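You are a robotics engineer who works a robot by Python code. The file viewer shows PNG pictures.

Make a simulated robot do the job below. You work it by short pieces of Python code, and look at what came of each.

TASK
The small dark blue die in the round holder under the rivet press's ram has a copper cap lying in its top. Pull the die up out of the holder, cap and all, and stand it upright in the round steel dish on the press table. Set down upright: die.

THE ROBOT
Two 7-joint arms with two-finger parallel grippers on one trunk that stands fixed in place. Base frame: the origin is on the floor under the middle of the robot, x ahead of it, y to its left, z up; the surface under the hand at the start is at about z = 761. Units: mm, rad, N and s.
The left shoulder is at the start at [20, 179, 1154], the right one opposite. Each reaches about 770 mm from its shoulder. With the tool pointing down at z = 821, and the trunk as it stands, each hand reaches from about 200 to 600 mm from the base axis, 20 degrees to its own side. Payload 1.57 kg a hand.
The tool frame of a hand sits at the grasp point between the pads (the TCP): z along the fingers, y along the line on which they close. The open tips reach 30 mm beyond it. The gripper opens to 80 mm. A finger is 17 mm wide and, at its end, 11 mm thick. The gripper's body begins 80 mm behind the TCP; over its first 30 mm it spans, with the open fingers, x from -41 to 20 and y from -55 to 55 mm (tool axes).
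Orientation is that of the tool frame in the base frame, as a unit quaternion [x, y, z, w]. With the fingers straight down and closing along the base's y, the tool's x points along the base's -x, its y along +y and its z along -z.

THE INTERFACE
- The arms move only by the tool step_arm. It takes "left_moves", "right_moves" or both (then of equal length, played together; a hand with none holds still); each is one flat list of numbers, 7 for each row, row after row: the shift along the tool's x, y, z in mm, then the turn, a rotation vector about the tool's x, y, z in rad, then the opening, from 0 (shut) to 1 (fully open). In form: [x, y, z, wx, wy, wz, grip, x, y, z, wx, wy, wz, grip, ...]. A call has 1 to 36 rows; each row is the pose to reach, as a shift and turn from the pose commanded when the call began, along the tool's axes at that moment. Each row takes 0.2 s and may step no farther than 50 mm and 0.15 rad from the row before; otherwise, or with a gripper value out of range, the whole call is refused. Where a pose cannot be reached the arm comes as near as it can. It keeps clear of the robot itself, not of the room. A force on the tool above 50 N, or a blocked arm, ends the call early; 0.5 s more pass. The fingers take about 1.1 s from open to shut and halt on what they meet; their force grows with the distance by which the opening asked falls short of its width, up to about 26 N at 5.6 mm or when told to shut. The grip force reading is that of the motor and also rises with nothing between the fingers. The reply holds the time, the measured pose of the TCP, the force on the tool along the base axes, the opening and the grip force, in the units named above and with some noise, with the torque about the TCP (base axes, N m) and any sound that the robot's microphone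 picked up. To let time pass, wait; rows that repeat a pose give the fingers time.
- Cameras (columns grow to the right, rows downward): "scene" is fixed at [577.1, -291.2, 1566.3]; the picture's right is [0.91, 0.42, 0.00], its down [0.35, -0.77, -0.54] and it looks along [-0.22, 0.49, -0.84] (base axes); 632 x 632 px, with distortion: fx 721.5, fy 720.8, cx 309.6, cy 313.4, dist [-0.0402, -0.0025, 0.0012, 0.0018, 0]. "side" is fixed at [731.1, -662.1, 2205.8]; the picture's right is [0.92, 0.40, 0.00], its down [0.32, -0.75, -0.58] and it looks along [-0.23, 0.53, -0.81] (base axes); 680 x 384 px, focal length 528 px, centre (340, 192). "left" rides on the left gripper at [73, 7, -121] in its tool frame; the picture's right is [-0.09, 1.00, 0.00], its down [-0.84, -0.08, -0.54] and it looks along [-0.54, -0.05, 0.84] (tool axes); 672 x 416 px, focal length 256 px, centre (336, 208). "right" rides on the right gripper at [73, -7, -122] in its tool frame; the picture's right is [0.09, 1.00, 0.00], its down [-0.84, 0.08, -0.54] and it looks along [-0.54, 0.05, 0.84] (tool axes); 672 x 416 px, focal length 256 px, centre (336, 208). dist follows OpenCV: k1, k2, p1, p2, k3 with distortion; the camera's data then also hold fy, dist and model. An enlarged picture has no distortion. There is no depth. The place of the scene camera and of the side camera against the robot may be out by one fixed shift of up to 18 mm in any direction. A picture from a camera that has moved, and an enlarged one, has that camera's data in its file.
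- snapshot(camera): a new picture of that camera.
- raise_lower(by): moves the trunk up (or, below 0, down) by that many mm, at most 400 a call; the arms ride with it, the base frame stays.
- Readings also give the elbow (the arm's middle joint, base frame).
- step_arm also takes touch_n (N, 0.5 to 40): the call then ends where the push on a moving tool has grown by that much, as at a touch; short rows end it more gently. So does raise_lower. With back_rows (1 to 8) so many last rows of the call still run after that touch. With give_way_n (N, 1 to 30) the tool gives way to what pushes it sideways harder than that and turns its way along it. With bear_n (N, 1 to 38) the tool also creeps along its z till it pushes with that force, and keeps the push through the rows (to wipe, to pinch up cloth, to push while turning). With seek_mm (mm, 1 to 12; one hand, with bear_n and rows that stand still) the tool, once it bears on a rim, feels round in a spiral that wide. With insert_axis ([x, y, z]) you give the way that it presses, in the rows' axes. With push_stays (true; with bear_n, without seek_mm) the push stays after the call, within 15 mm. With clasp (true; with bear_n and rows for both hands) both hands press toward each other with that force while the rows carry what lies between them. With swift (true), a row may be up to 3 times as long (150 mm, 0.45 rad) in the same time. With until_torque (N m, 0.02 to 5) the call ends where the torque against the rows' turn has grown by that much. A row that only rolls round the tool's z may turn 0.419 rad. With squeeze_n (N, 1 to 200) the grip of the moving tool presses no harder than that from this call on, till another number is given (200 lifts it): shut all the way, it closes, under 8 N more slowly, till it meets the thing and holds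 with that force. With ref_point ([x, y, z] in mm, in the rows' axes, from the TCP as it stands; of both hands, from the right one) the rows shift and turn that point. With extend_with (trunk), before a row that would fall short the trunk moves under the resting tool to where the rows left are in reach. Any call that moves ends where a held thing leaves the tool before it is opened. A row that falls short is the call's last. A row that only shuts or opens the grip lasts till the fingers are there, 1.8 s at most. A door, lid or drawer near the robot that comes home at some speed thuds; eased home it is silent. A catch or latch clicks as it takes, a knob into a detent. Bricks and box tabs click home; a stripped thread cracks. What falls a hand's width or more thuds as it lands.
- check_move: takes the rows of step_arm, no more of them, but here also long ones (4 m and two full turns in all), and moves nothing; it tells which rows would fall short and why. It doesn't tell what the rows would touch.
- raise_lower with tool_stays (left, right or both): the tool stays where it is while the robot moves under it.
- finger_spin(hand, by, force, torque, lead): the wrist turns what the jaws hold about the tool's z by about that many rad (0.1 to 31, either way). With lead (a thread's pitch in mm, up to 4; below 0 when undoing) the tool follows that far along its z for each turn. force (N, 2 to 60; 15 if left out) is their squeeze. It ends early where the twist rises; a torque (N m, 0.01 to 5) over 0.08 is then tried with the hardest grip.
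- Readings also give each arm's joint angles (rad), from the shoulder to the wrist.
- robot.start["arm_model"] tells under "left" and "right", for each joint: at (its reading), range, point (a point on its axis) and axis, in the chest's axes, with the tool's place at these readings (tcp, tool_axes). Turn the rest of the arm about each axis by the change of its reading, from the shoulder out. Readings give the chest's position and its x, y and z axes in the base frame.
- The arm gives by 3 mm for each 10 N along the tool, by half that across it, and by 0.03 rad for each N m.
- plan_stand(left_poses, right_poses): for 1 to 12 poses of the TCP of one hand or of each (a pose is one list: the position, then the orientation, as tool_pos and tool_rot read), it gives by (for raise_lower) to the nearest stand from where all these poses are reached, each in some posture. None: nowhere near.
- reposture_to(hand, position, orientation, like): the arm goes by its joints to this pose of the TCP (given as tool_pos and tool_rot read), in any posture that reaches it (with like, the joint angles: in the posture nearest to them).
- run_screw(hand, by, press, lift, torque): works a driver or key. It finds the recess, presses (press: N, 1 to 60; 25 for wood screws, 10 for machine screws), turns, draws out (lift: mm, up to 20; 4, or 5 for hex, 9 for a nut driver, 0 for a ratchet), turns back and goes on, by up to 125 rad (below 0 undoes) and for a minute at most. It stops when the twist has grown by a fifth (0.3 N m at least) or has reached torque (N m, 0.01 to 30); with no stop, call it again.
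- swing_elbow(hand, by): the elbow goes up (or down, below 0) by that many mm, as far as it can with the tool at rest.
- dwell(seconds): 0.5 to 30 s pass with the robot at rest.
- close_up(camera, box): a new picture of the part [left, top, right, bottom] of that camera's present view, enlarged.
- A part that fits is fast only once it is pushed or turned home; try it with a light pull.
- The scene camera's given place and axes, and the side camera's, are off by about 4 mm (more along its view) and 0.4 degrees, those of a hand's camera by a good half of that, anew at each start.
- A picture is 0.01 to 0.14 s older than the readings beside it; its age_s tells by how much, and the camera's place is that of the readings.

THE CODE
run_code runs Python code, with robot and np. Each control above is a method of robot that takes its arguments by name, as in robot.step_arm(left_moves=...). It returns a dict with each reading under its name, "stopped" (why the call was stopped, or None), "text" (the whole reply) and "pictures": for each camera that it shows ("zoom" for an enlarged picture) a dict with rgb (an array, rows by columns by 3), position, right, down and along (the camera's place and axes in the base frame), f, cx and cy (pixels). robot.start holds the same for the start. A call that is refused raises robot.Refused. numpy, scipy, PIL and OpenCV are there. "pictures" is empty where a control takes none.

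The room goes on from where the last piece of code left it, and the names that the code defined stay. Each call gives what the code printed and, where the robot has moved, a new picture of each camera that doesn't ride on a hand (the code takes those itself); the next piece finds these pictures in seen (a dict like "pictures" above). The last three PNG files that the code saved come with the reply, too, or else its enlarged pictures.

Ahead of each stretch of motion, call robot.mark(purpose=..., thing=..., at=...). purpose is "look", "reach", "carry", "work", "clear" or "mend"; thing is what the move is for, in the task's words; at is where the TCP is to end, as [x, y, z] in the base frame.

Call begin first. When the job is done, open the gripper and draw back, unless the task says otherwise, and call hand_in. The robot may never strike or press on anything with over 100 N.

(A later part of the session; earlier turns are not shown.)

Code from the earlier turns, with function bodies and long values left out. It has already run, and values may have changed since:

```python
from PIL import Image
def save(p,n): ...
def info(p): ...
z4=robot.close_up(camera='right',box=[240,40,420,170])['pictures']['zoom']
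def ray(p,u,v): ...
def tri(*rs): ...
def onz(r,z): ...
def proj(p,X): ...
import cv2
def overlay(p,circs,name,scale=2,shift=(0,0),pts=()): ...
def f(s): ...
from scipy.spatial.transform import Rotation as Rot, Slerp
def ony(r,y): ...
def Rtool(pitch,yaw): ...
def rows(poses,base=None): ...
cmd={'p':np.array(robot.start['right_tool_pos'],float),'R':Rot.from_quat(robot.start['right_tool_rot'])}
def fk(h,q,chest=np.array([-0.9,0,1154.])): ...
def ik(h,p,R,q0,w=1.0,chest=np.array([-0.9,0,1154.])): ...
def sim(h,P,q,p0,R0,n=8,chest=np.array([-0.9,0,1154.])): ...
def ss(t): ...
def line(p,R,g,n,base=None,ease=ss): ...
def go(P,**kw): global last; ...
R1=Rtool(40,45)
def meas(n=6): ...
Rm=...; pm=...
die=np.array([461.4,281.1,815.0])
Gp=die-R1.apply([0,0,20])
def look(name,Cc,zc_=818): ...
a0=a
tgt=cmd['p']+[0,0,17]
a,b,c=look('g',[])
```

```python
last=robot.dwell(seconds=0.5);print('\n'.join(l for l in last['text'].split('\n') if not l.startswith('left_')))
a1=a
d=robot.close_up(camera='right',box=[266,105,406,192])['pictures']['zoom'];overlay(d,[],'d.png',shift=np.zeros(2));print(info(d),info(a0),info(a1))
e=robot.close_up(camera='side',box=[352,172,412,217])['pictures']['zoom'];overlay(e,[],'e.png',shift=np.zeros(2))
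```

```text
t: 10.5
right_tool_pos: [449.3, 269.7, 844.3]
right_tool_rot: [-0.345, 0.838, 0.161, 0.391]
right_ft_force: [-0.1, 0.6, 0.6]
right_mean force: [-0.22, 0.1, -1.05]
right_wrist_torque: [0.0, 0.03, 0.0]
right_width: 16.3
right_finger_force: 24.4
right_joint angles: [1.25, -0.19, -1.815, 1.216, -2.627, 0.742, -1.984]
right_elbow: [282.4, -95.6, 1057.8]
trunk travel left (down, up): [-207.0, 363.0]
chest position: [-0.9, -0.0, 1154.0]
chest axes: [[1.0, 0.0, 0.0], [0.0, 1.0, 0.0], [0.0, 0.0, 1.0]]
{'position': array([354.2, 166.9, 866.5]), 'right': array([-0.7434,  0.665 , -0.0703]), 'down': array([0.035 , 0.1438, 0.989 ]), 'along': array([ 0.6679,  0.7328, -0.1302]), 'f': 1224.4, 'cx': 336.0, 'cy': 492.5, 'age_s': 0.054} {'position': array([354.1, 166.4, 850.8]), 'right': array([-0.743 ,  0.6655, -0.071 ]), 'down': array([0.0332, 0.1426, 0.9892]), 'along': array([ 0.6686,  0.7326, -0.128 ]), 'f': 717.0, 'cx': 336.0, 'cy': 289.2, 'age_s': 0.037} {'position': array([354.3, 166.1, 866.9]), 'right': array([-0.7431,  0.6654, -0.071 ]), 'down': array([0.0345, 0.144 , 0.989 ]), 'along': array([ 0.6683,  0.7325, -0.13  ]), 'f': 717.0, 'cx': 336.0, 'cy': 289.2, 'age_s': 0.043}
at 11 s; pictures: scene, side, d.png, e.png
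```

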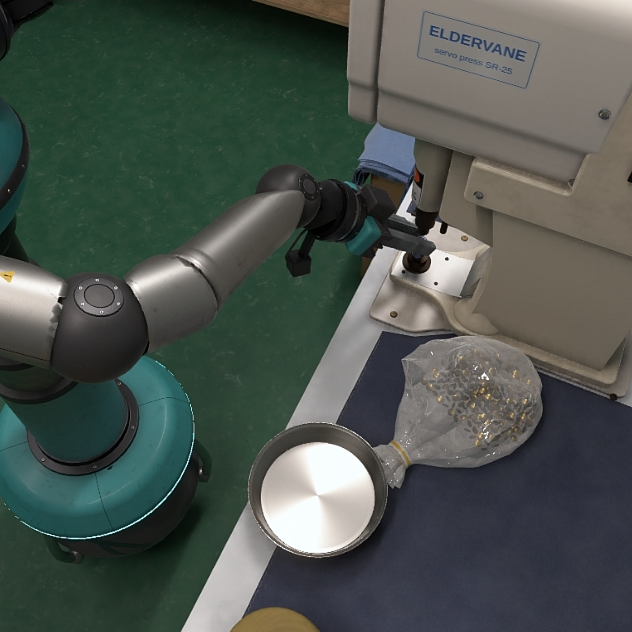

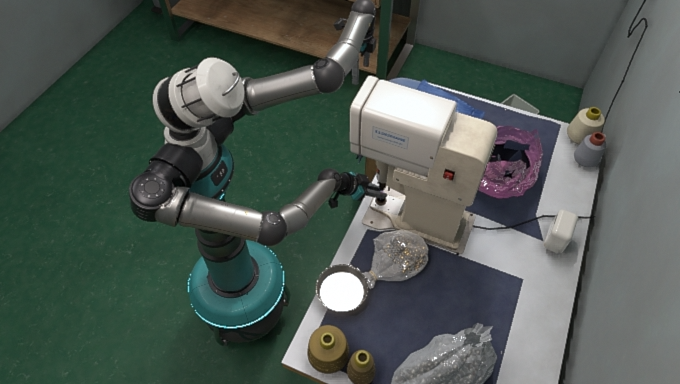

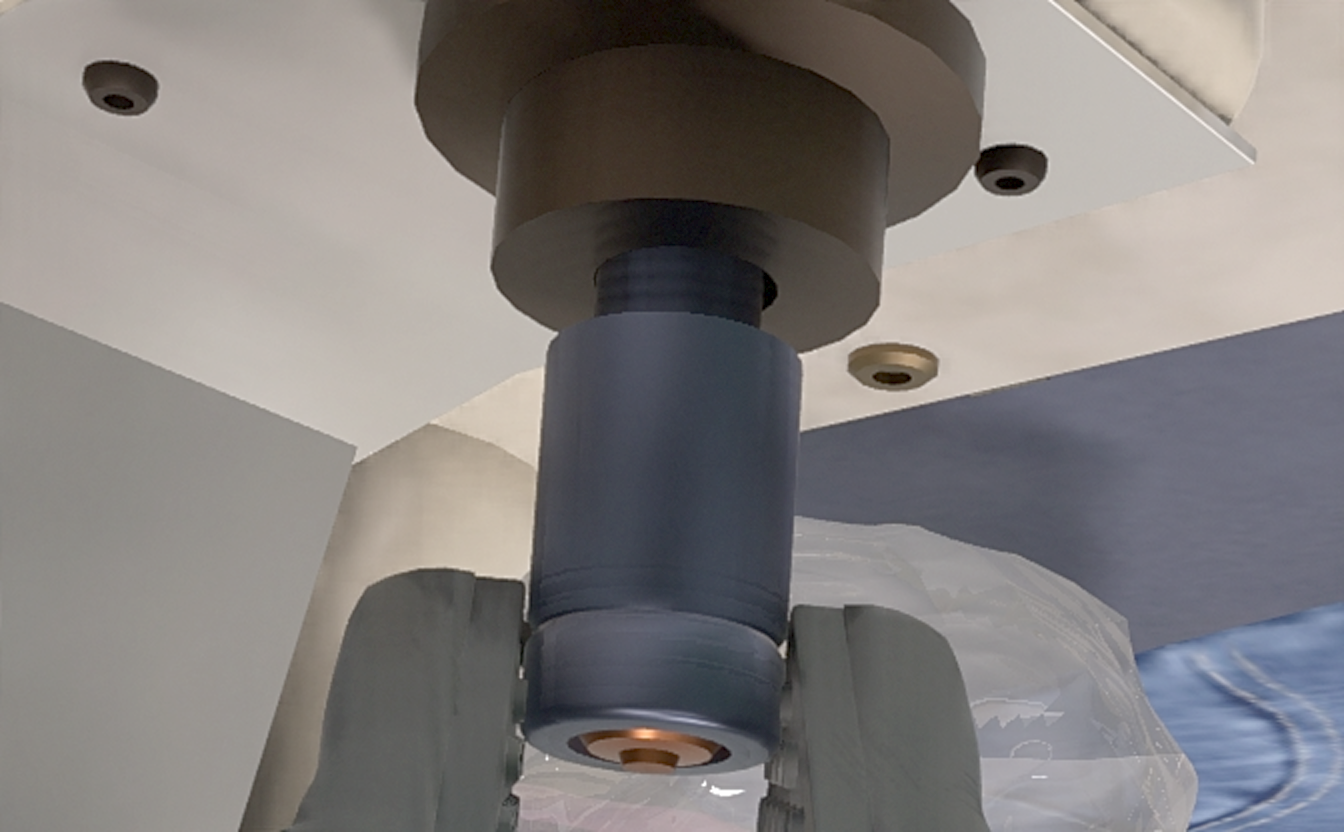

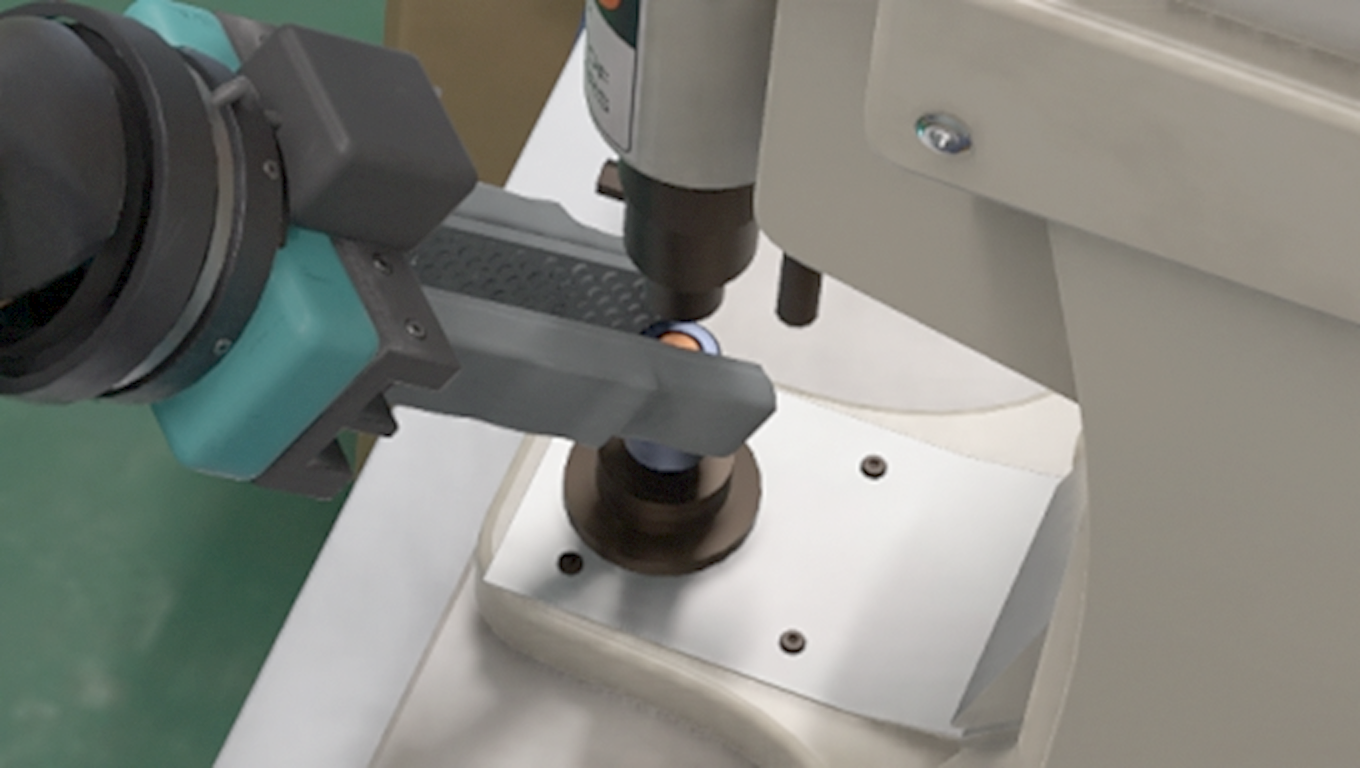

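```python
tgt=cmd['p']+[0,0,8]+R1.apply([0,0.2,0])
robot.mark(purpose='work',thing='small dark blue die, pulled up out of the holder',at=tgt.tolist())
go(line(tgt,cmd['R'],0.0,8),touch_n=5)
def look2():
    a=robot.close_up(camera='right',box=[216,85,456,233])['pictures']['zoom'];overlay(a,[],'gr.png',shift=np.zeros(2))
    b=robot.close_up(camera='left',box=[140,195,252,265])['pictures']['zoom'];overlay(b,[],'gl.png',shift=np.zeros(2),scale=1)
    c=robot.close_up(camera='scene',box=[360,195,465,300])['pictures']['zoom'];overlay(c,[],'gs.png',shift=np.zeros(2),scale=1)
    return a,b,c
a,b,c=look2()
```

```text
t: 12.4
right_tool_pos: [449.6, 269.0, 851.5]
right_tool_rot: [-0.346, 0.838, 0.161, 0.39]
right_ft_force: [-0.8, -0.6, -0.2]
right_wrist_torque: [-0.02, 0.07, 0.01]
right_width: 16.3
right_finger_force: 24.4
right_joint angles: [1.267, -0.187, -1.808, 1.232, -2.611, 0.754, -1.988]
right_elbow: [284.0, -99.3, 1066.8]
right joints allow a turn about the tool's z of: [5.585, -1.745]
trunk travel left (down, up): [-207.0, 363.0]
chest position: [-0.9, -0.0, 1154.0]
chest axes: [[1.0, 0.0, 0.0], [0.0, 1.0, 0.0], [0.0, 0.0, 1.0]]
at 12 s; pictures: scene, side, gr.png, gl.png, gs.png
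```

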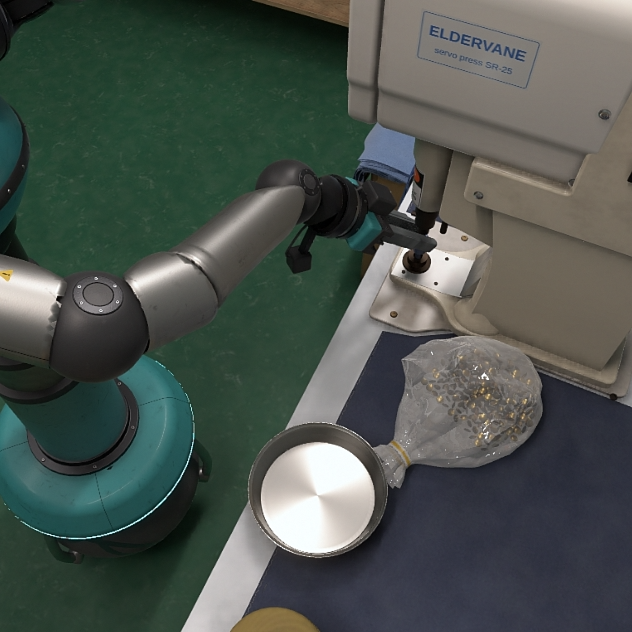

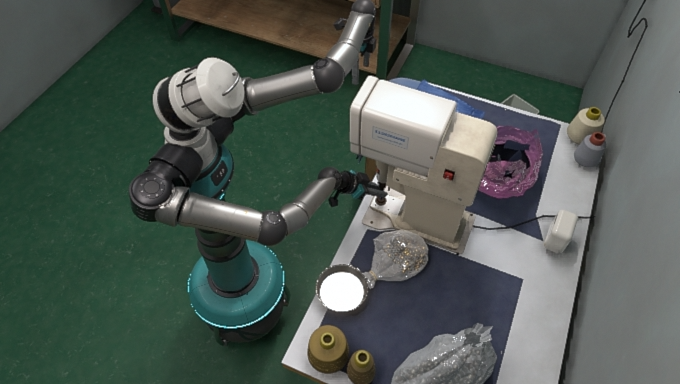

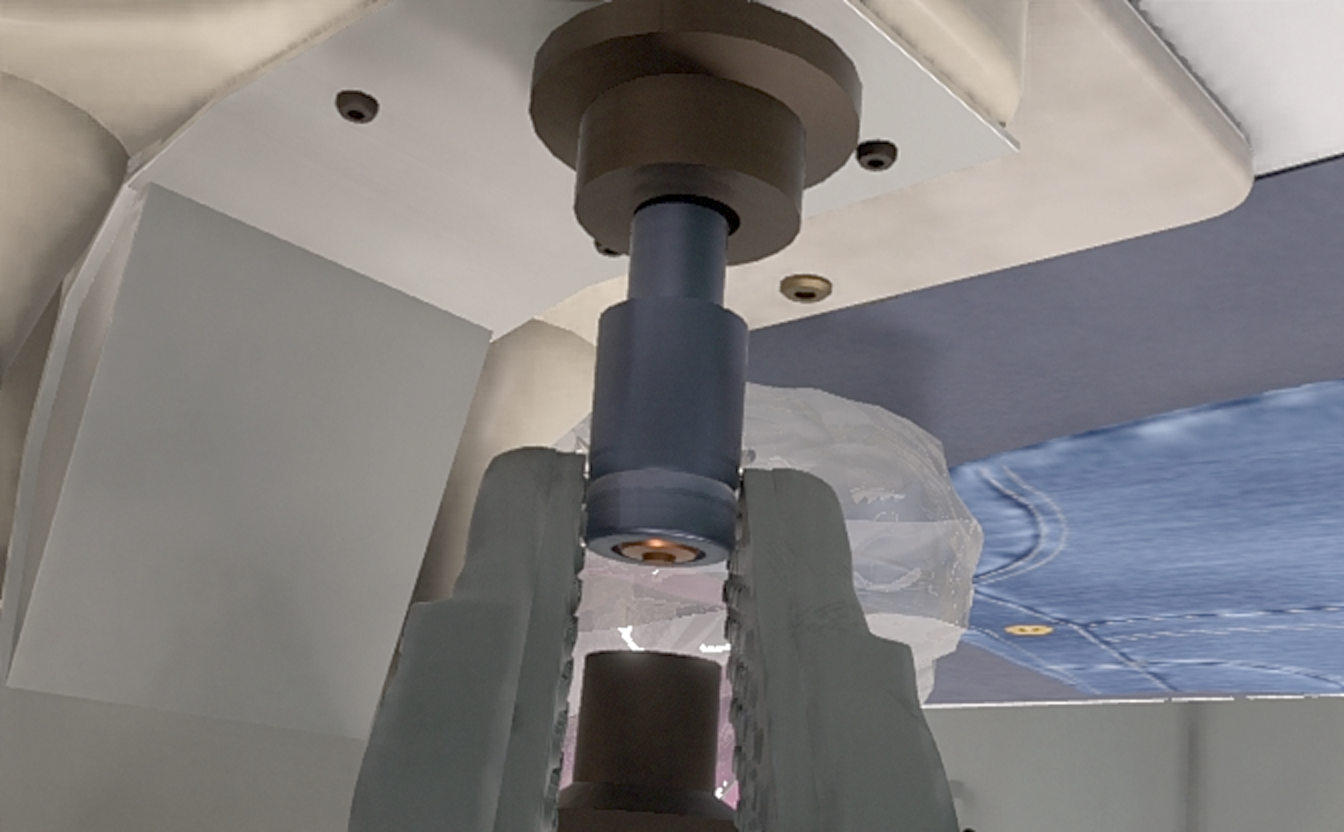

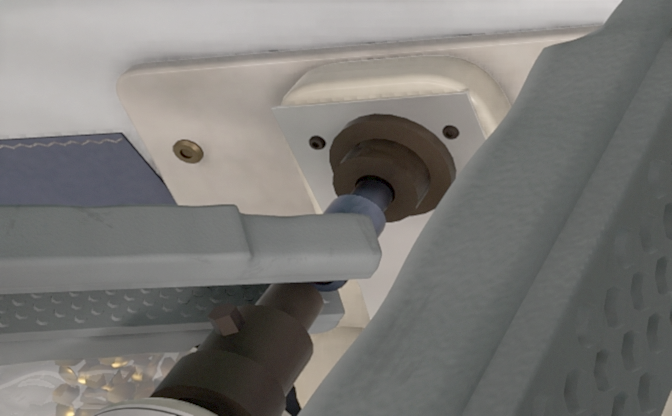

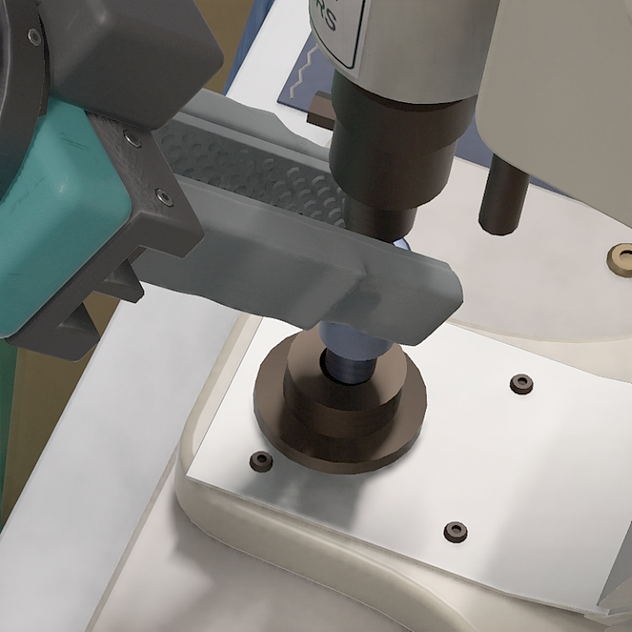

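```python
d=robot.close_up(camera='right',box=[282,95,394,164])['pictures']['zoom'];overlay(d,[],'d.png',shift=np.zeros(2));print(info(d))
im=np.asarray(c['rgb']).astype('uint8')[300:440,280:420]
Image.fromarray((255*(cv2.resize(im,None,fx=6,fy=6,interpolation=cv2.INTER_CUBIC)/255.)**0.5).astype('uint8')).save('e.png')
im=np.asarray(b['rgb']).astype('uint8')[130:250,310:440]
Image.fromarray((255*(cv2.resize(im,None,fx=6,fy=6,interpolation=cv2.INTER_CUBIC)/255.)**0.5).astype('uint8')).save('f.png')
```

```text
{'position': array([355.8, 166. , 875.4]), 'right': array([-0.7433,  0.6651, -0.0714]), 'down': array([0.0328, 0.143 , 0.9891]), 'along': array([ 0.6682,  0.7329, -0.1281]), 'f': 1536.4, 'cx': 324.0, 'cy': 679.0, 'age_s': 0.041}
at 12 s; pictures: d.png, e.png, f.png
```

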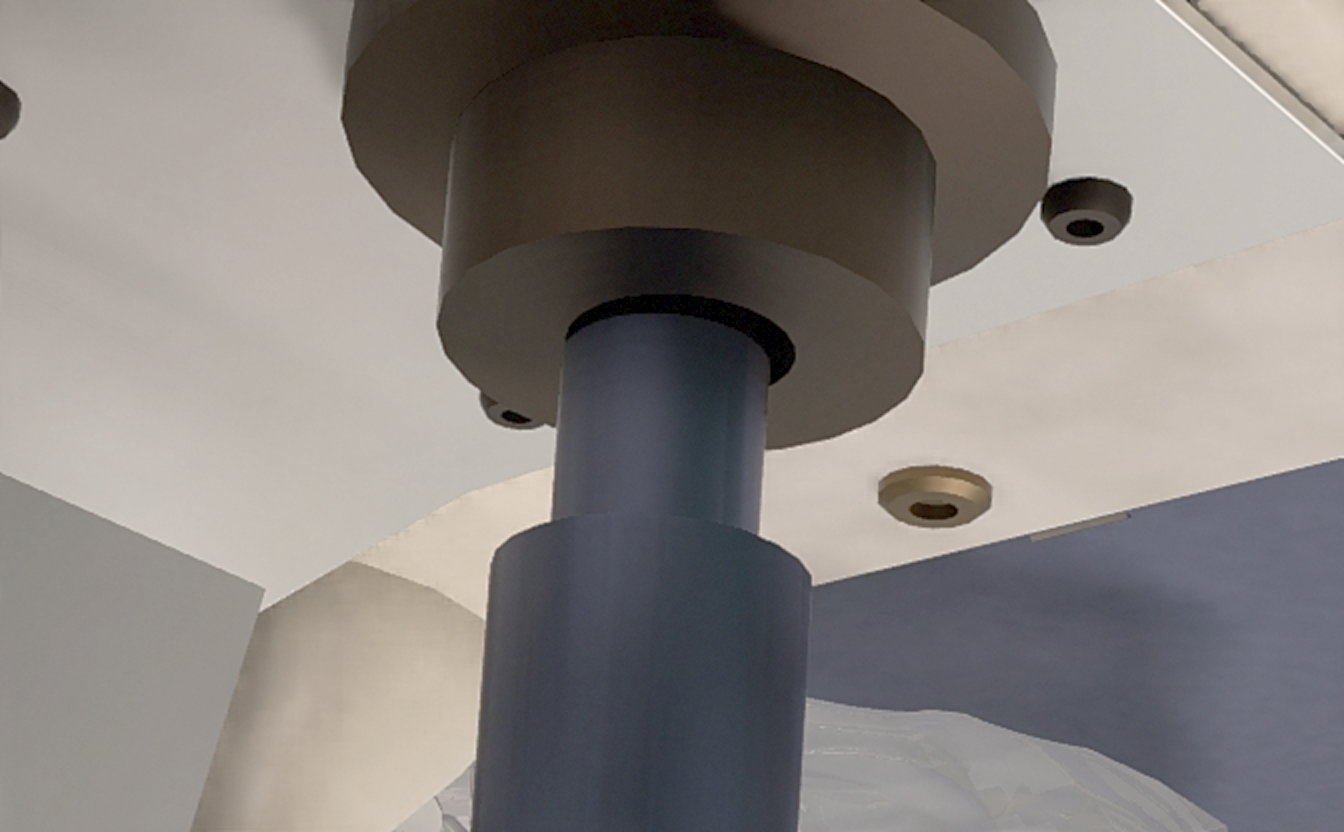

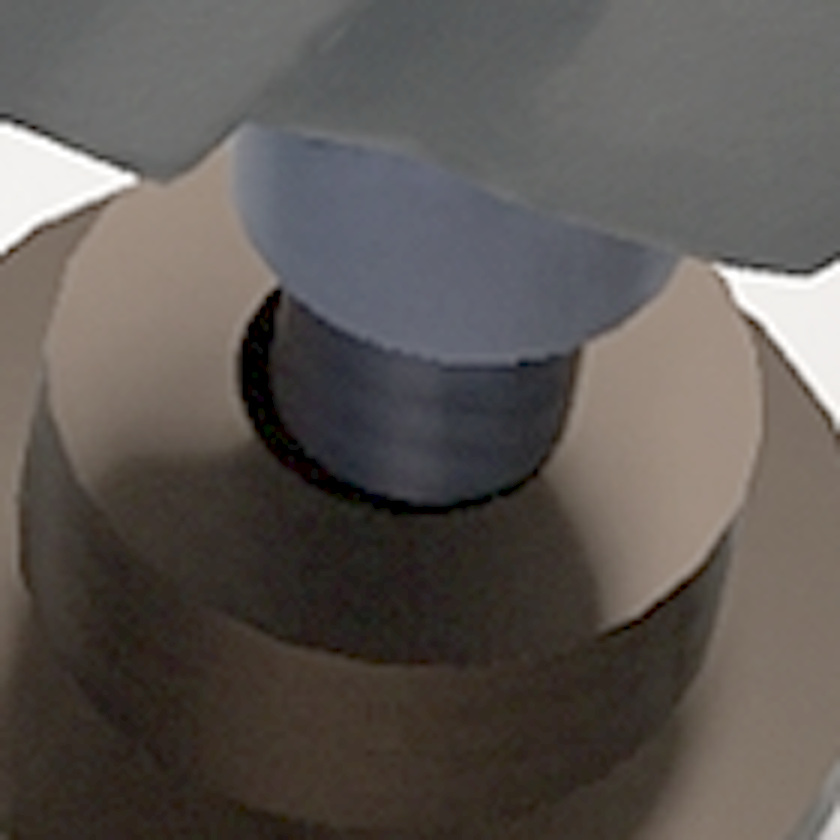

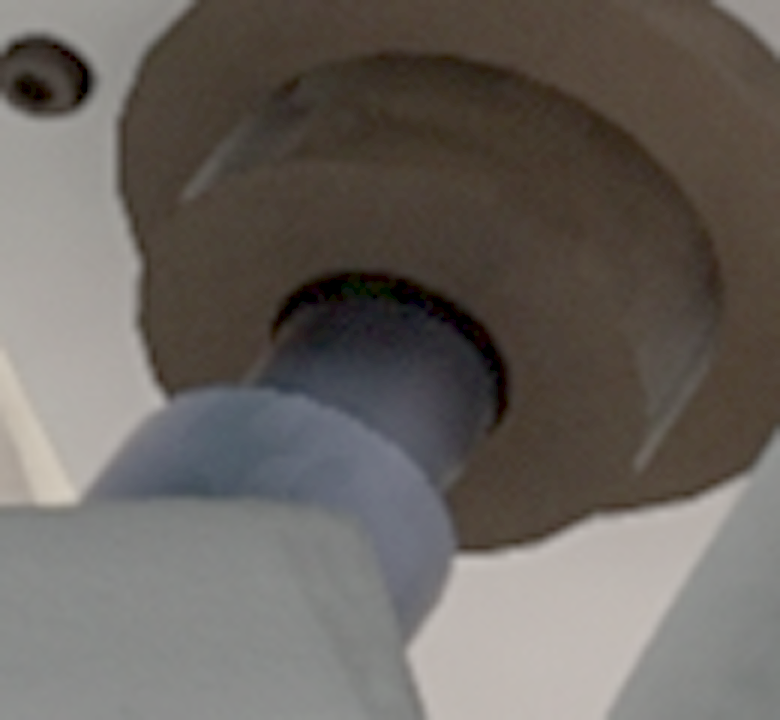

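```python
from scipy.interpolate import CubicSpline, PchipInterpolator
p0=cmd['p'].copy();Rc=cmd['R']
back=-np.array([1,1,0])/np.sqrt(2)
off=die-Gp; off[2]=0
H=np.array([474,-61,836.])-off
P=[(p0+back*b_+[0,0,dz],Rc,0.) for b_,dz in [(0,1),(0.2,2.4),(2.5,3),(8,3),(17,3.5),(30,5)]]
W=np.array([P[-2][0],P[-1][0],[417,205,869],[425,100,880],[445,5,876],[458,-52,860],H])
sW=np.r_[0,np.cumsum(np.linalg.norm(np.diff(W,axis=0),axis=1))]
cs=CubicSpline(sW,W,bc_type='natural')
v=np.array([18,23,28,32,35,36,35,33,29,24,19,13,8,3.]);sv=sW[1]+np.cumsum(v)/v.sum()*(sW[-1]-sW[1])
P+=[(cs(x),Rc,0.) for x in sv]
print(np.array([p for p,_,_ in P]).round(1))
ck=robot.check_move(right_moves=rows(P+[(H-[0,0,22],Rc,0.)]))['text'];print(ck)
if 'every row' in ck:
    robot.mark(purpose='carry',thing='small dark blue die with its copper cap, to the round steel dish',at=(H-[0,0,19]).tolist())
    go(P)
    a=robot.close_up(camera='right',box=[216,85,456,233])['pictures']['zoom'];overlay(a,[],'gr.png',shift=np.zeros(2))
    c=robot.close_up(camera='scene',box=[262,425,367,530])['pictures']['zoom'];overlay(c,[],'gs.png',shift=np.zeros(2))
    b=robot.close_up(camera='left',box=[0,205,112,275])['pictures']['zoom'];overlay(b,[],'gl.png',shift=np.zeros(2))
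```

```text
[[450.4 270.4 853.9]
 [450.3 270.3 855.3]
 [448.7 268.6 855.9]
 [444.8 264.8 855.9]
 [438.4 258.4 856.4]
 [429.2 249.2 857.9]
 [421.1 233.6 861.6]
 [417.3 210.5 867.7]
 [416.6 181.6 873.7]
 [418.4 149.  877.9]
 [422.7 114.  879.8]
 [429.   78.6 879.9]
 [436.2  44.1 878.7]
 [443.7  10.7 876.5]
 [450.4 -19.3 873.1]
 [455.7 -42.2 866.2]
 [459.3 -57.  855.4]
 [461.4 -65.3 845.3]
 [462.7 -70.1 838.6]
 [463.2 -71.8 836. ]]
every row is in reach
t: 16.6
right_tool_pos: [460.1, -73.4, 834.0]
right_tool_rot: [-0.346, 0.838, 0.161, 0.39]
right_ft_force: [0.5, 0.3, -1.2]
right_wrist_torque: [-0.03, 0.01, 0.04]
right_width: 16.3
right_finger_force: 24.1
right_joint angles: [1.278, 0.895, -1.855, 1.888, -2.609, 0.391, -2.295]
right_elbow: [211.5, -390.1, 1086.5]
right joints allow a turn about the tool's z of: [6.283, -1.047]
trunk travel left (down, up): [-207.0, 363.0]
chest position: [-0.8, -0.0, 1153.9]
chest axes: [[1.0, 0.0, -0.0001], [0.0, 1.0, 0.0], [0.0001, 0.0, 1.0]]
at 17 s; pictures: scene, side, gr.png, gs.png, gl.png
```

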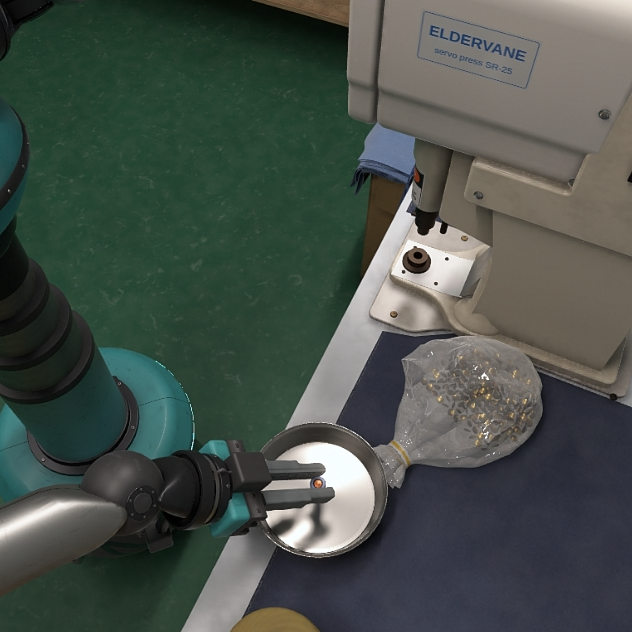

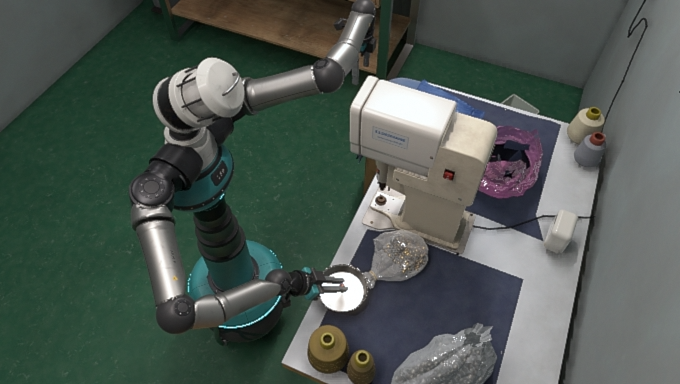

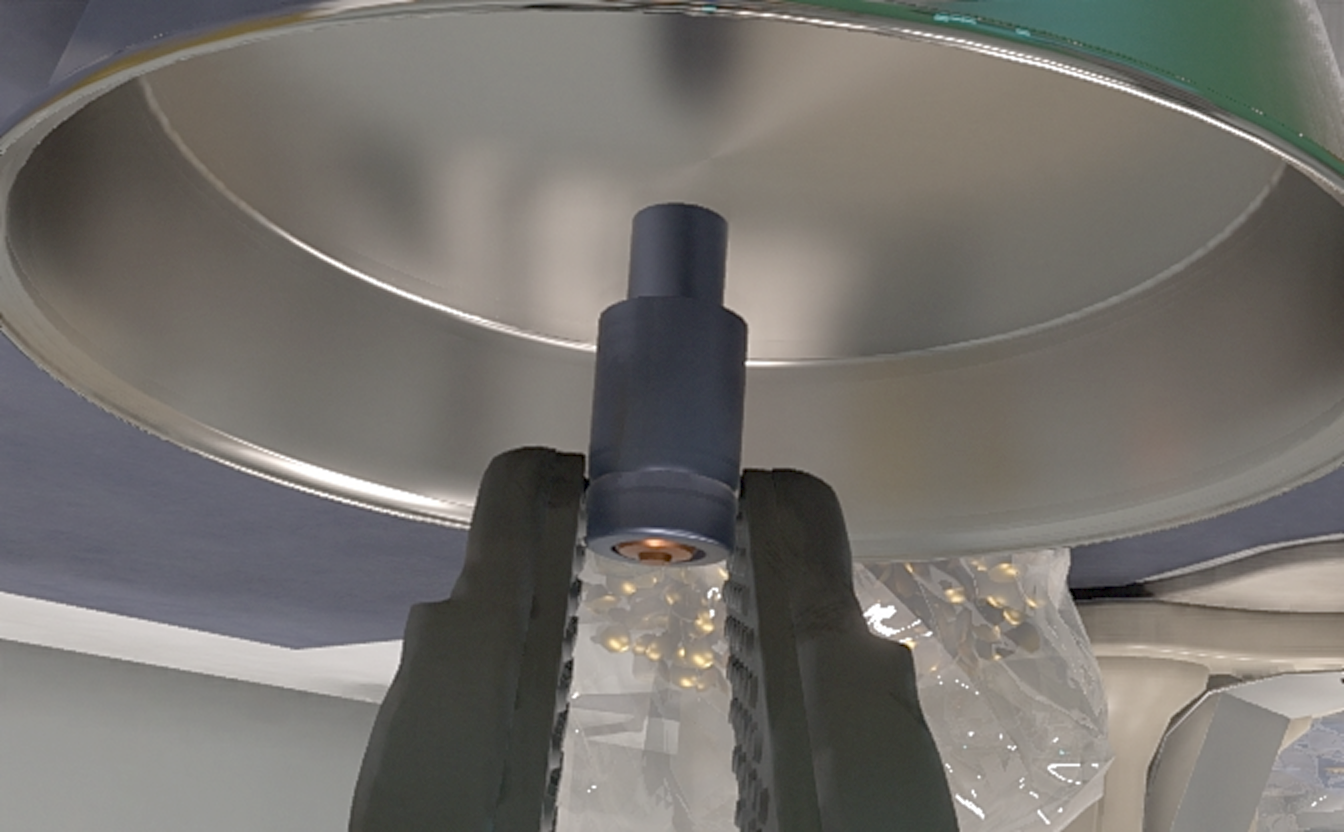

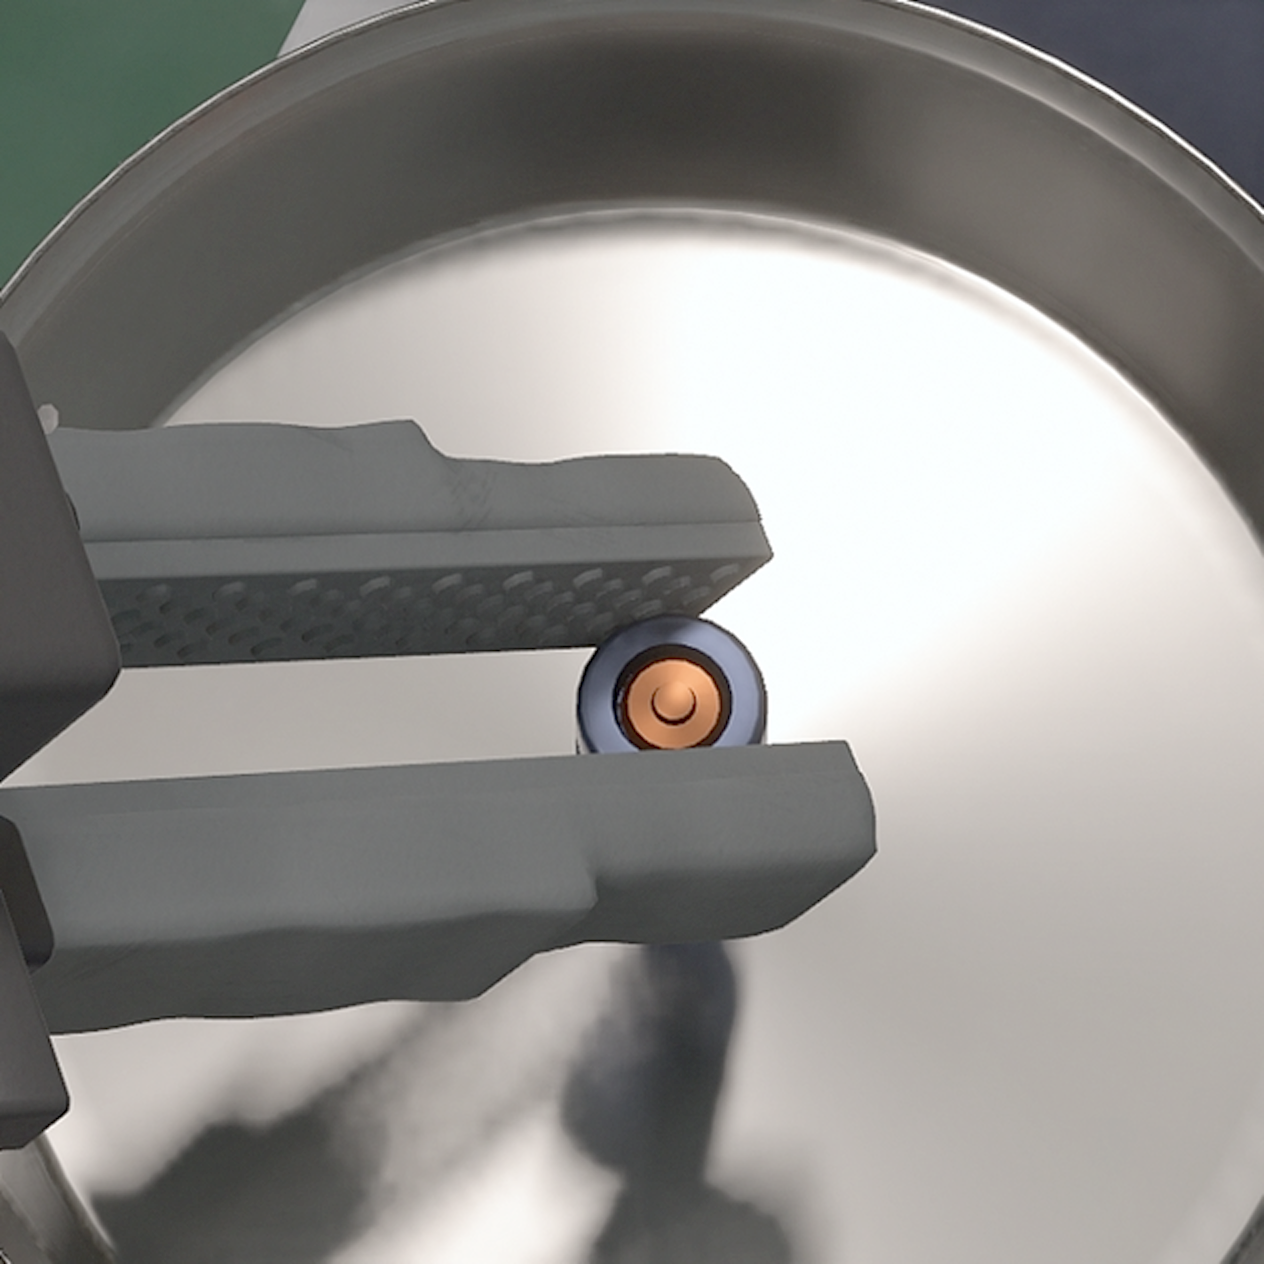

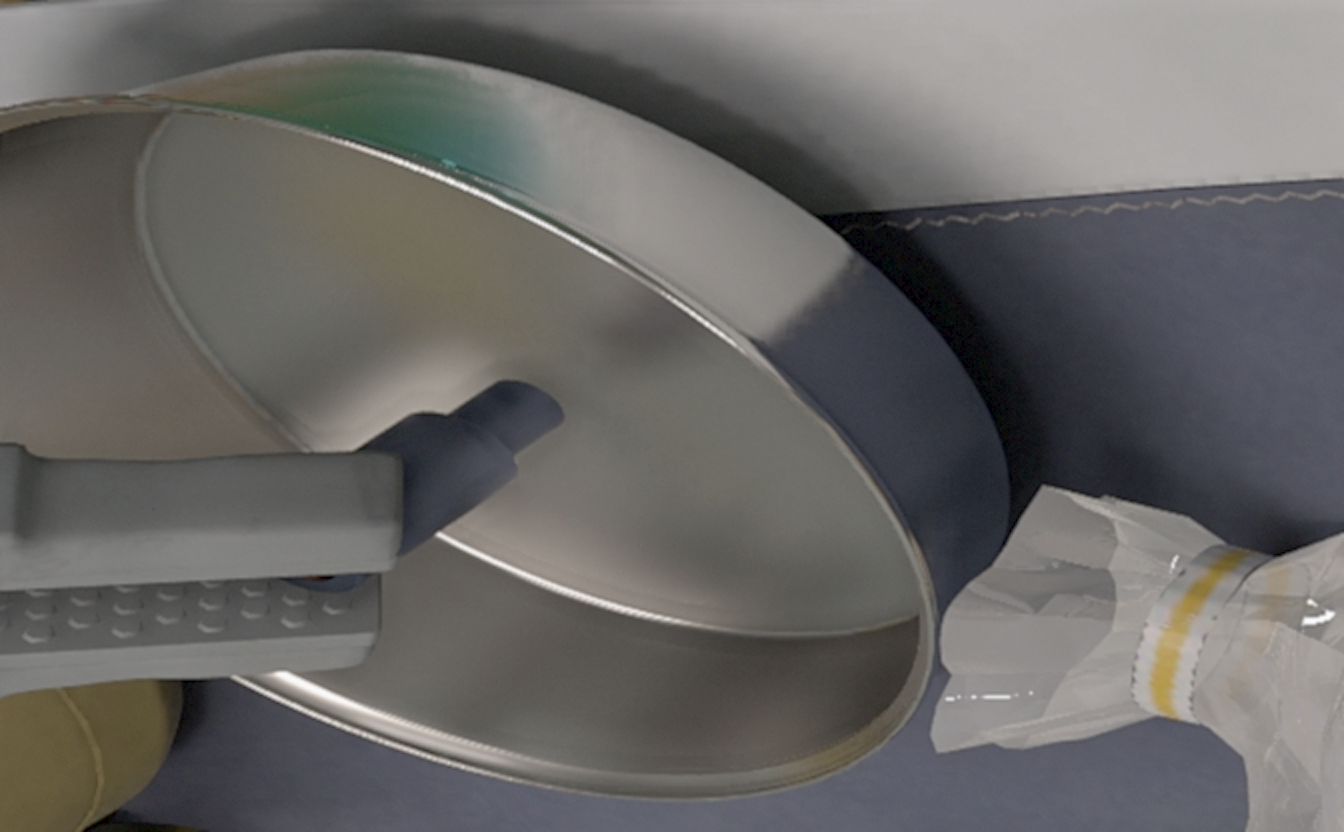

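```python
print('dish floor',tri(ray(a,353,79.5),ray(z4,312,208)))
top=tri(ray(a,657/2,549/2),ray(b,315/2,566/2));bot=tri(ray(a,680/2,224/2),ray(b,532/2,402/2));print(top,bot)
X=np.array(last['right_tool_pos'])+off
Cd=[(X[0],X[1],X[2]-53.3,5.5),(X[0],X[1],X[2]-41.3,8.5),(X[0],X[1],X[2]-28,8.5),(X[0],X[1],X[2]-15.5,8.5)]
overlay(b,Cd,'gl.png',shift=np.array([266,201])-proj(b,Cd[0][:3]))
overlay(a,Cd,'gr.png',shift=np.array([340,112])-proj(a,Cd[0][:3]))
print(np.array([340,112])-proj(a,Cd[0][:3]),a['position'])
```

```text
dish floor (array([471. , -60.5, 775.7]), [0.9, 0.9])
(array([473.3, -59.2, 820.5]), [1.0, 1.0]) (array([471.9, -60.4, 782. ]), [1.5, 1.5])
[-1.97445578 15.14881227] [ 364.1 -175.3  857.9]
at 17 s; pictures: gl.png, gr.png
```

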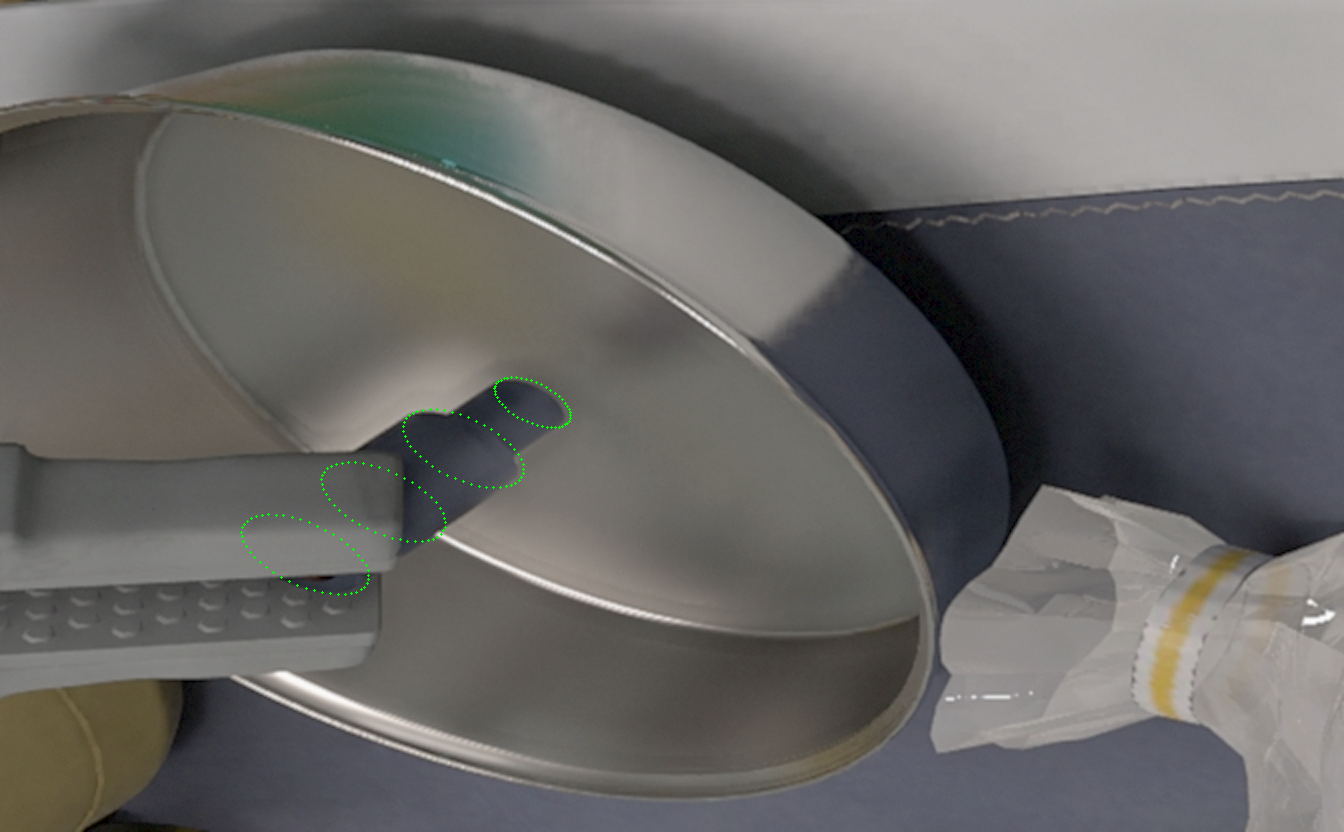

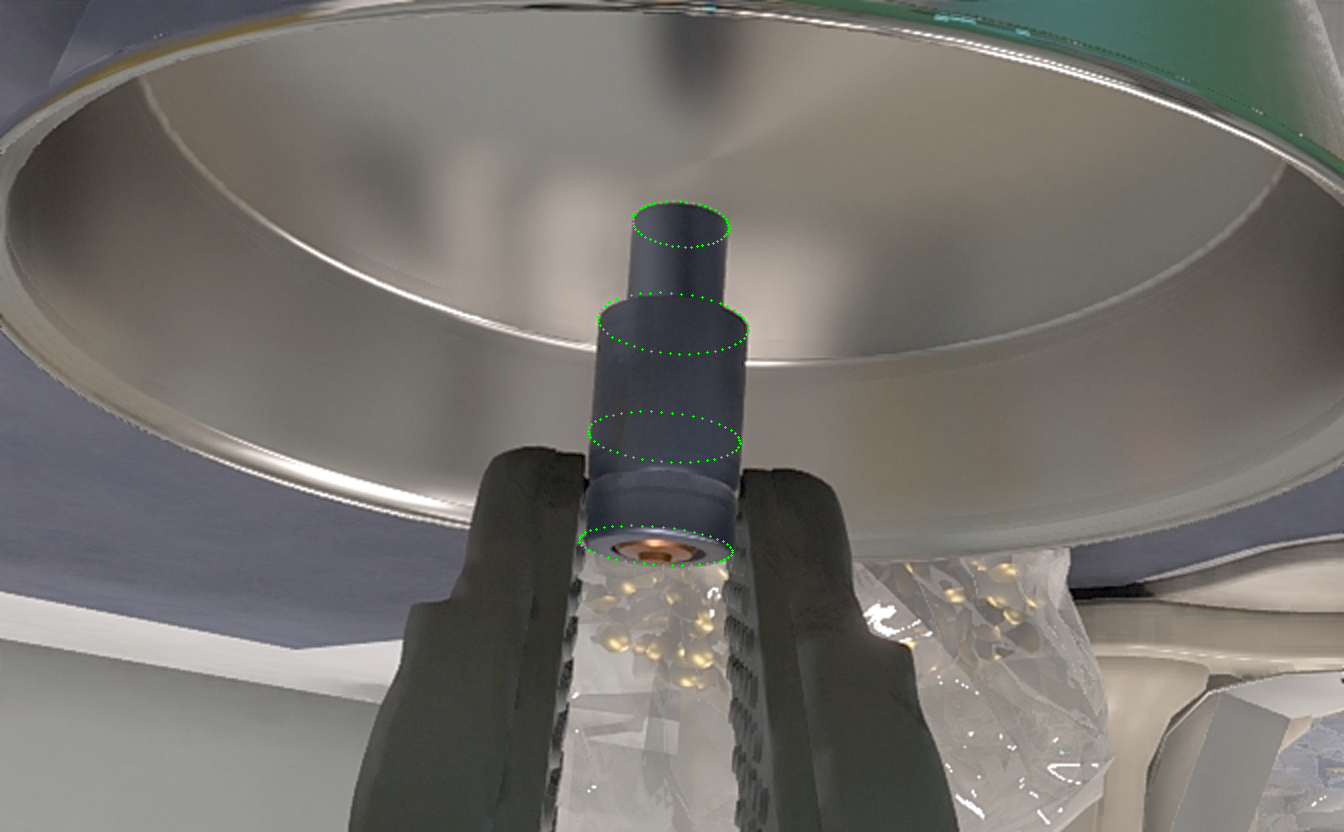

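```python
p0=cmd['p'].copy()
dzs=[1.5,3.5,5.2,6.2]+list(6.2+0.6*np.arange(1,24))
go([(p0-[0,0,dz],cmd['R'],0.) for dz in dzs],touch_n=2)
def look3():
    a=robot.close_up(camera='right',box=[216,85,456,233])['pictures']['zoom'];overlay(a,[],'gr.png',shift=np.zeros(2))
    c=robot.close_up(camera='scene',box=[262,425,367,530])['pictures']['zoom'];overlay(c,[],'gs.png',shift=np.zeros(2),scale=1)
    b=robot.close_up(camera='left',box=[0,205,112,275])['pictures']['zoom'];overlay(b,[],'gl.png',shift=np.zeros(2))
    return a,b,c
a,b,c=look3()
```

```text
t: 18.9
right_tool_pos: [461.0, -72.9, 827.1]
right_tool_rot: [-0.345, 0.839, 0.16, 0.39]
right_ft_force: [0.9, -0.6, 0.0]
right_wrist_torque: [0.02, 0.03, 0.03]
right_width: 16.3
right_finger_force: 24.3
right_joint angles: [1.255, 0.887, -1.845, 1.871, -2.627, 0.382, -2.292]
right_elbow: [214.6, -389.2, 1083.0]
right joints allow a turn about the tool's z of: [6.283, -1.047]
trunk travel left (down, up): [-207.0, 363.0]
chest position: [-0.9, -0.0, 1153.9]
chest axes: [[1.0, 0.0, 0.0], [0.0, 1.0, 0.0], [0.0, 0.0, 1.0]]
stopped in row 9 (right hand): the force on the tool changed by as much as was asked; the commanded pose now lies on the row's line, as far along as the tool got
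at 19 s; pictures: scene, side, gr.png, gs.png, gl.png
```

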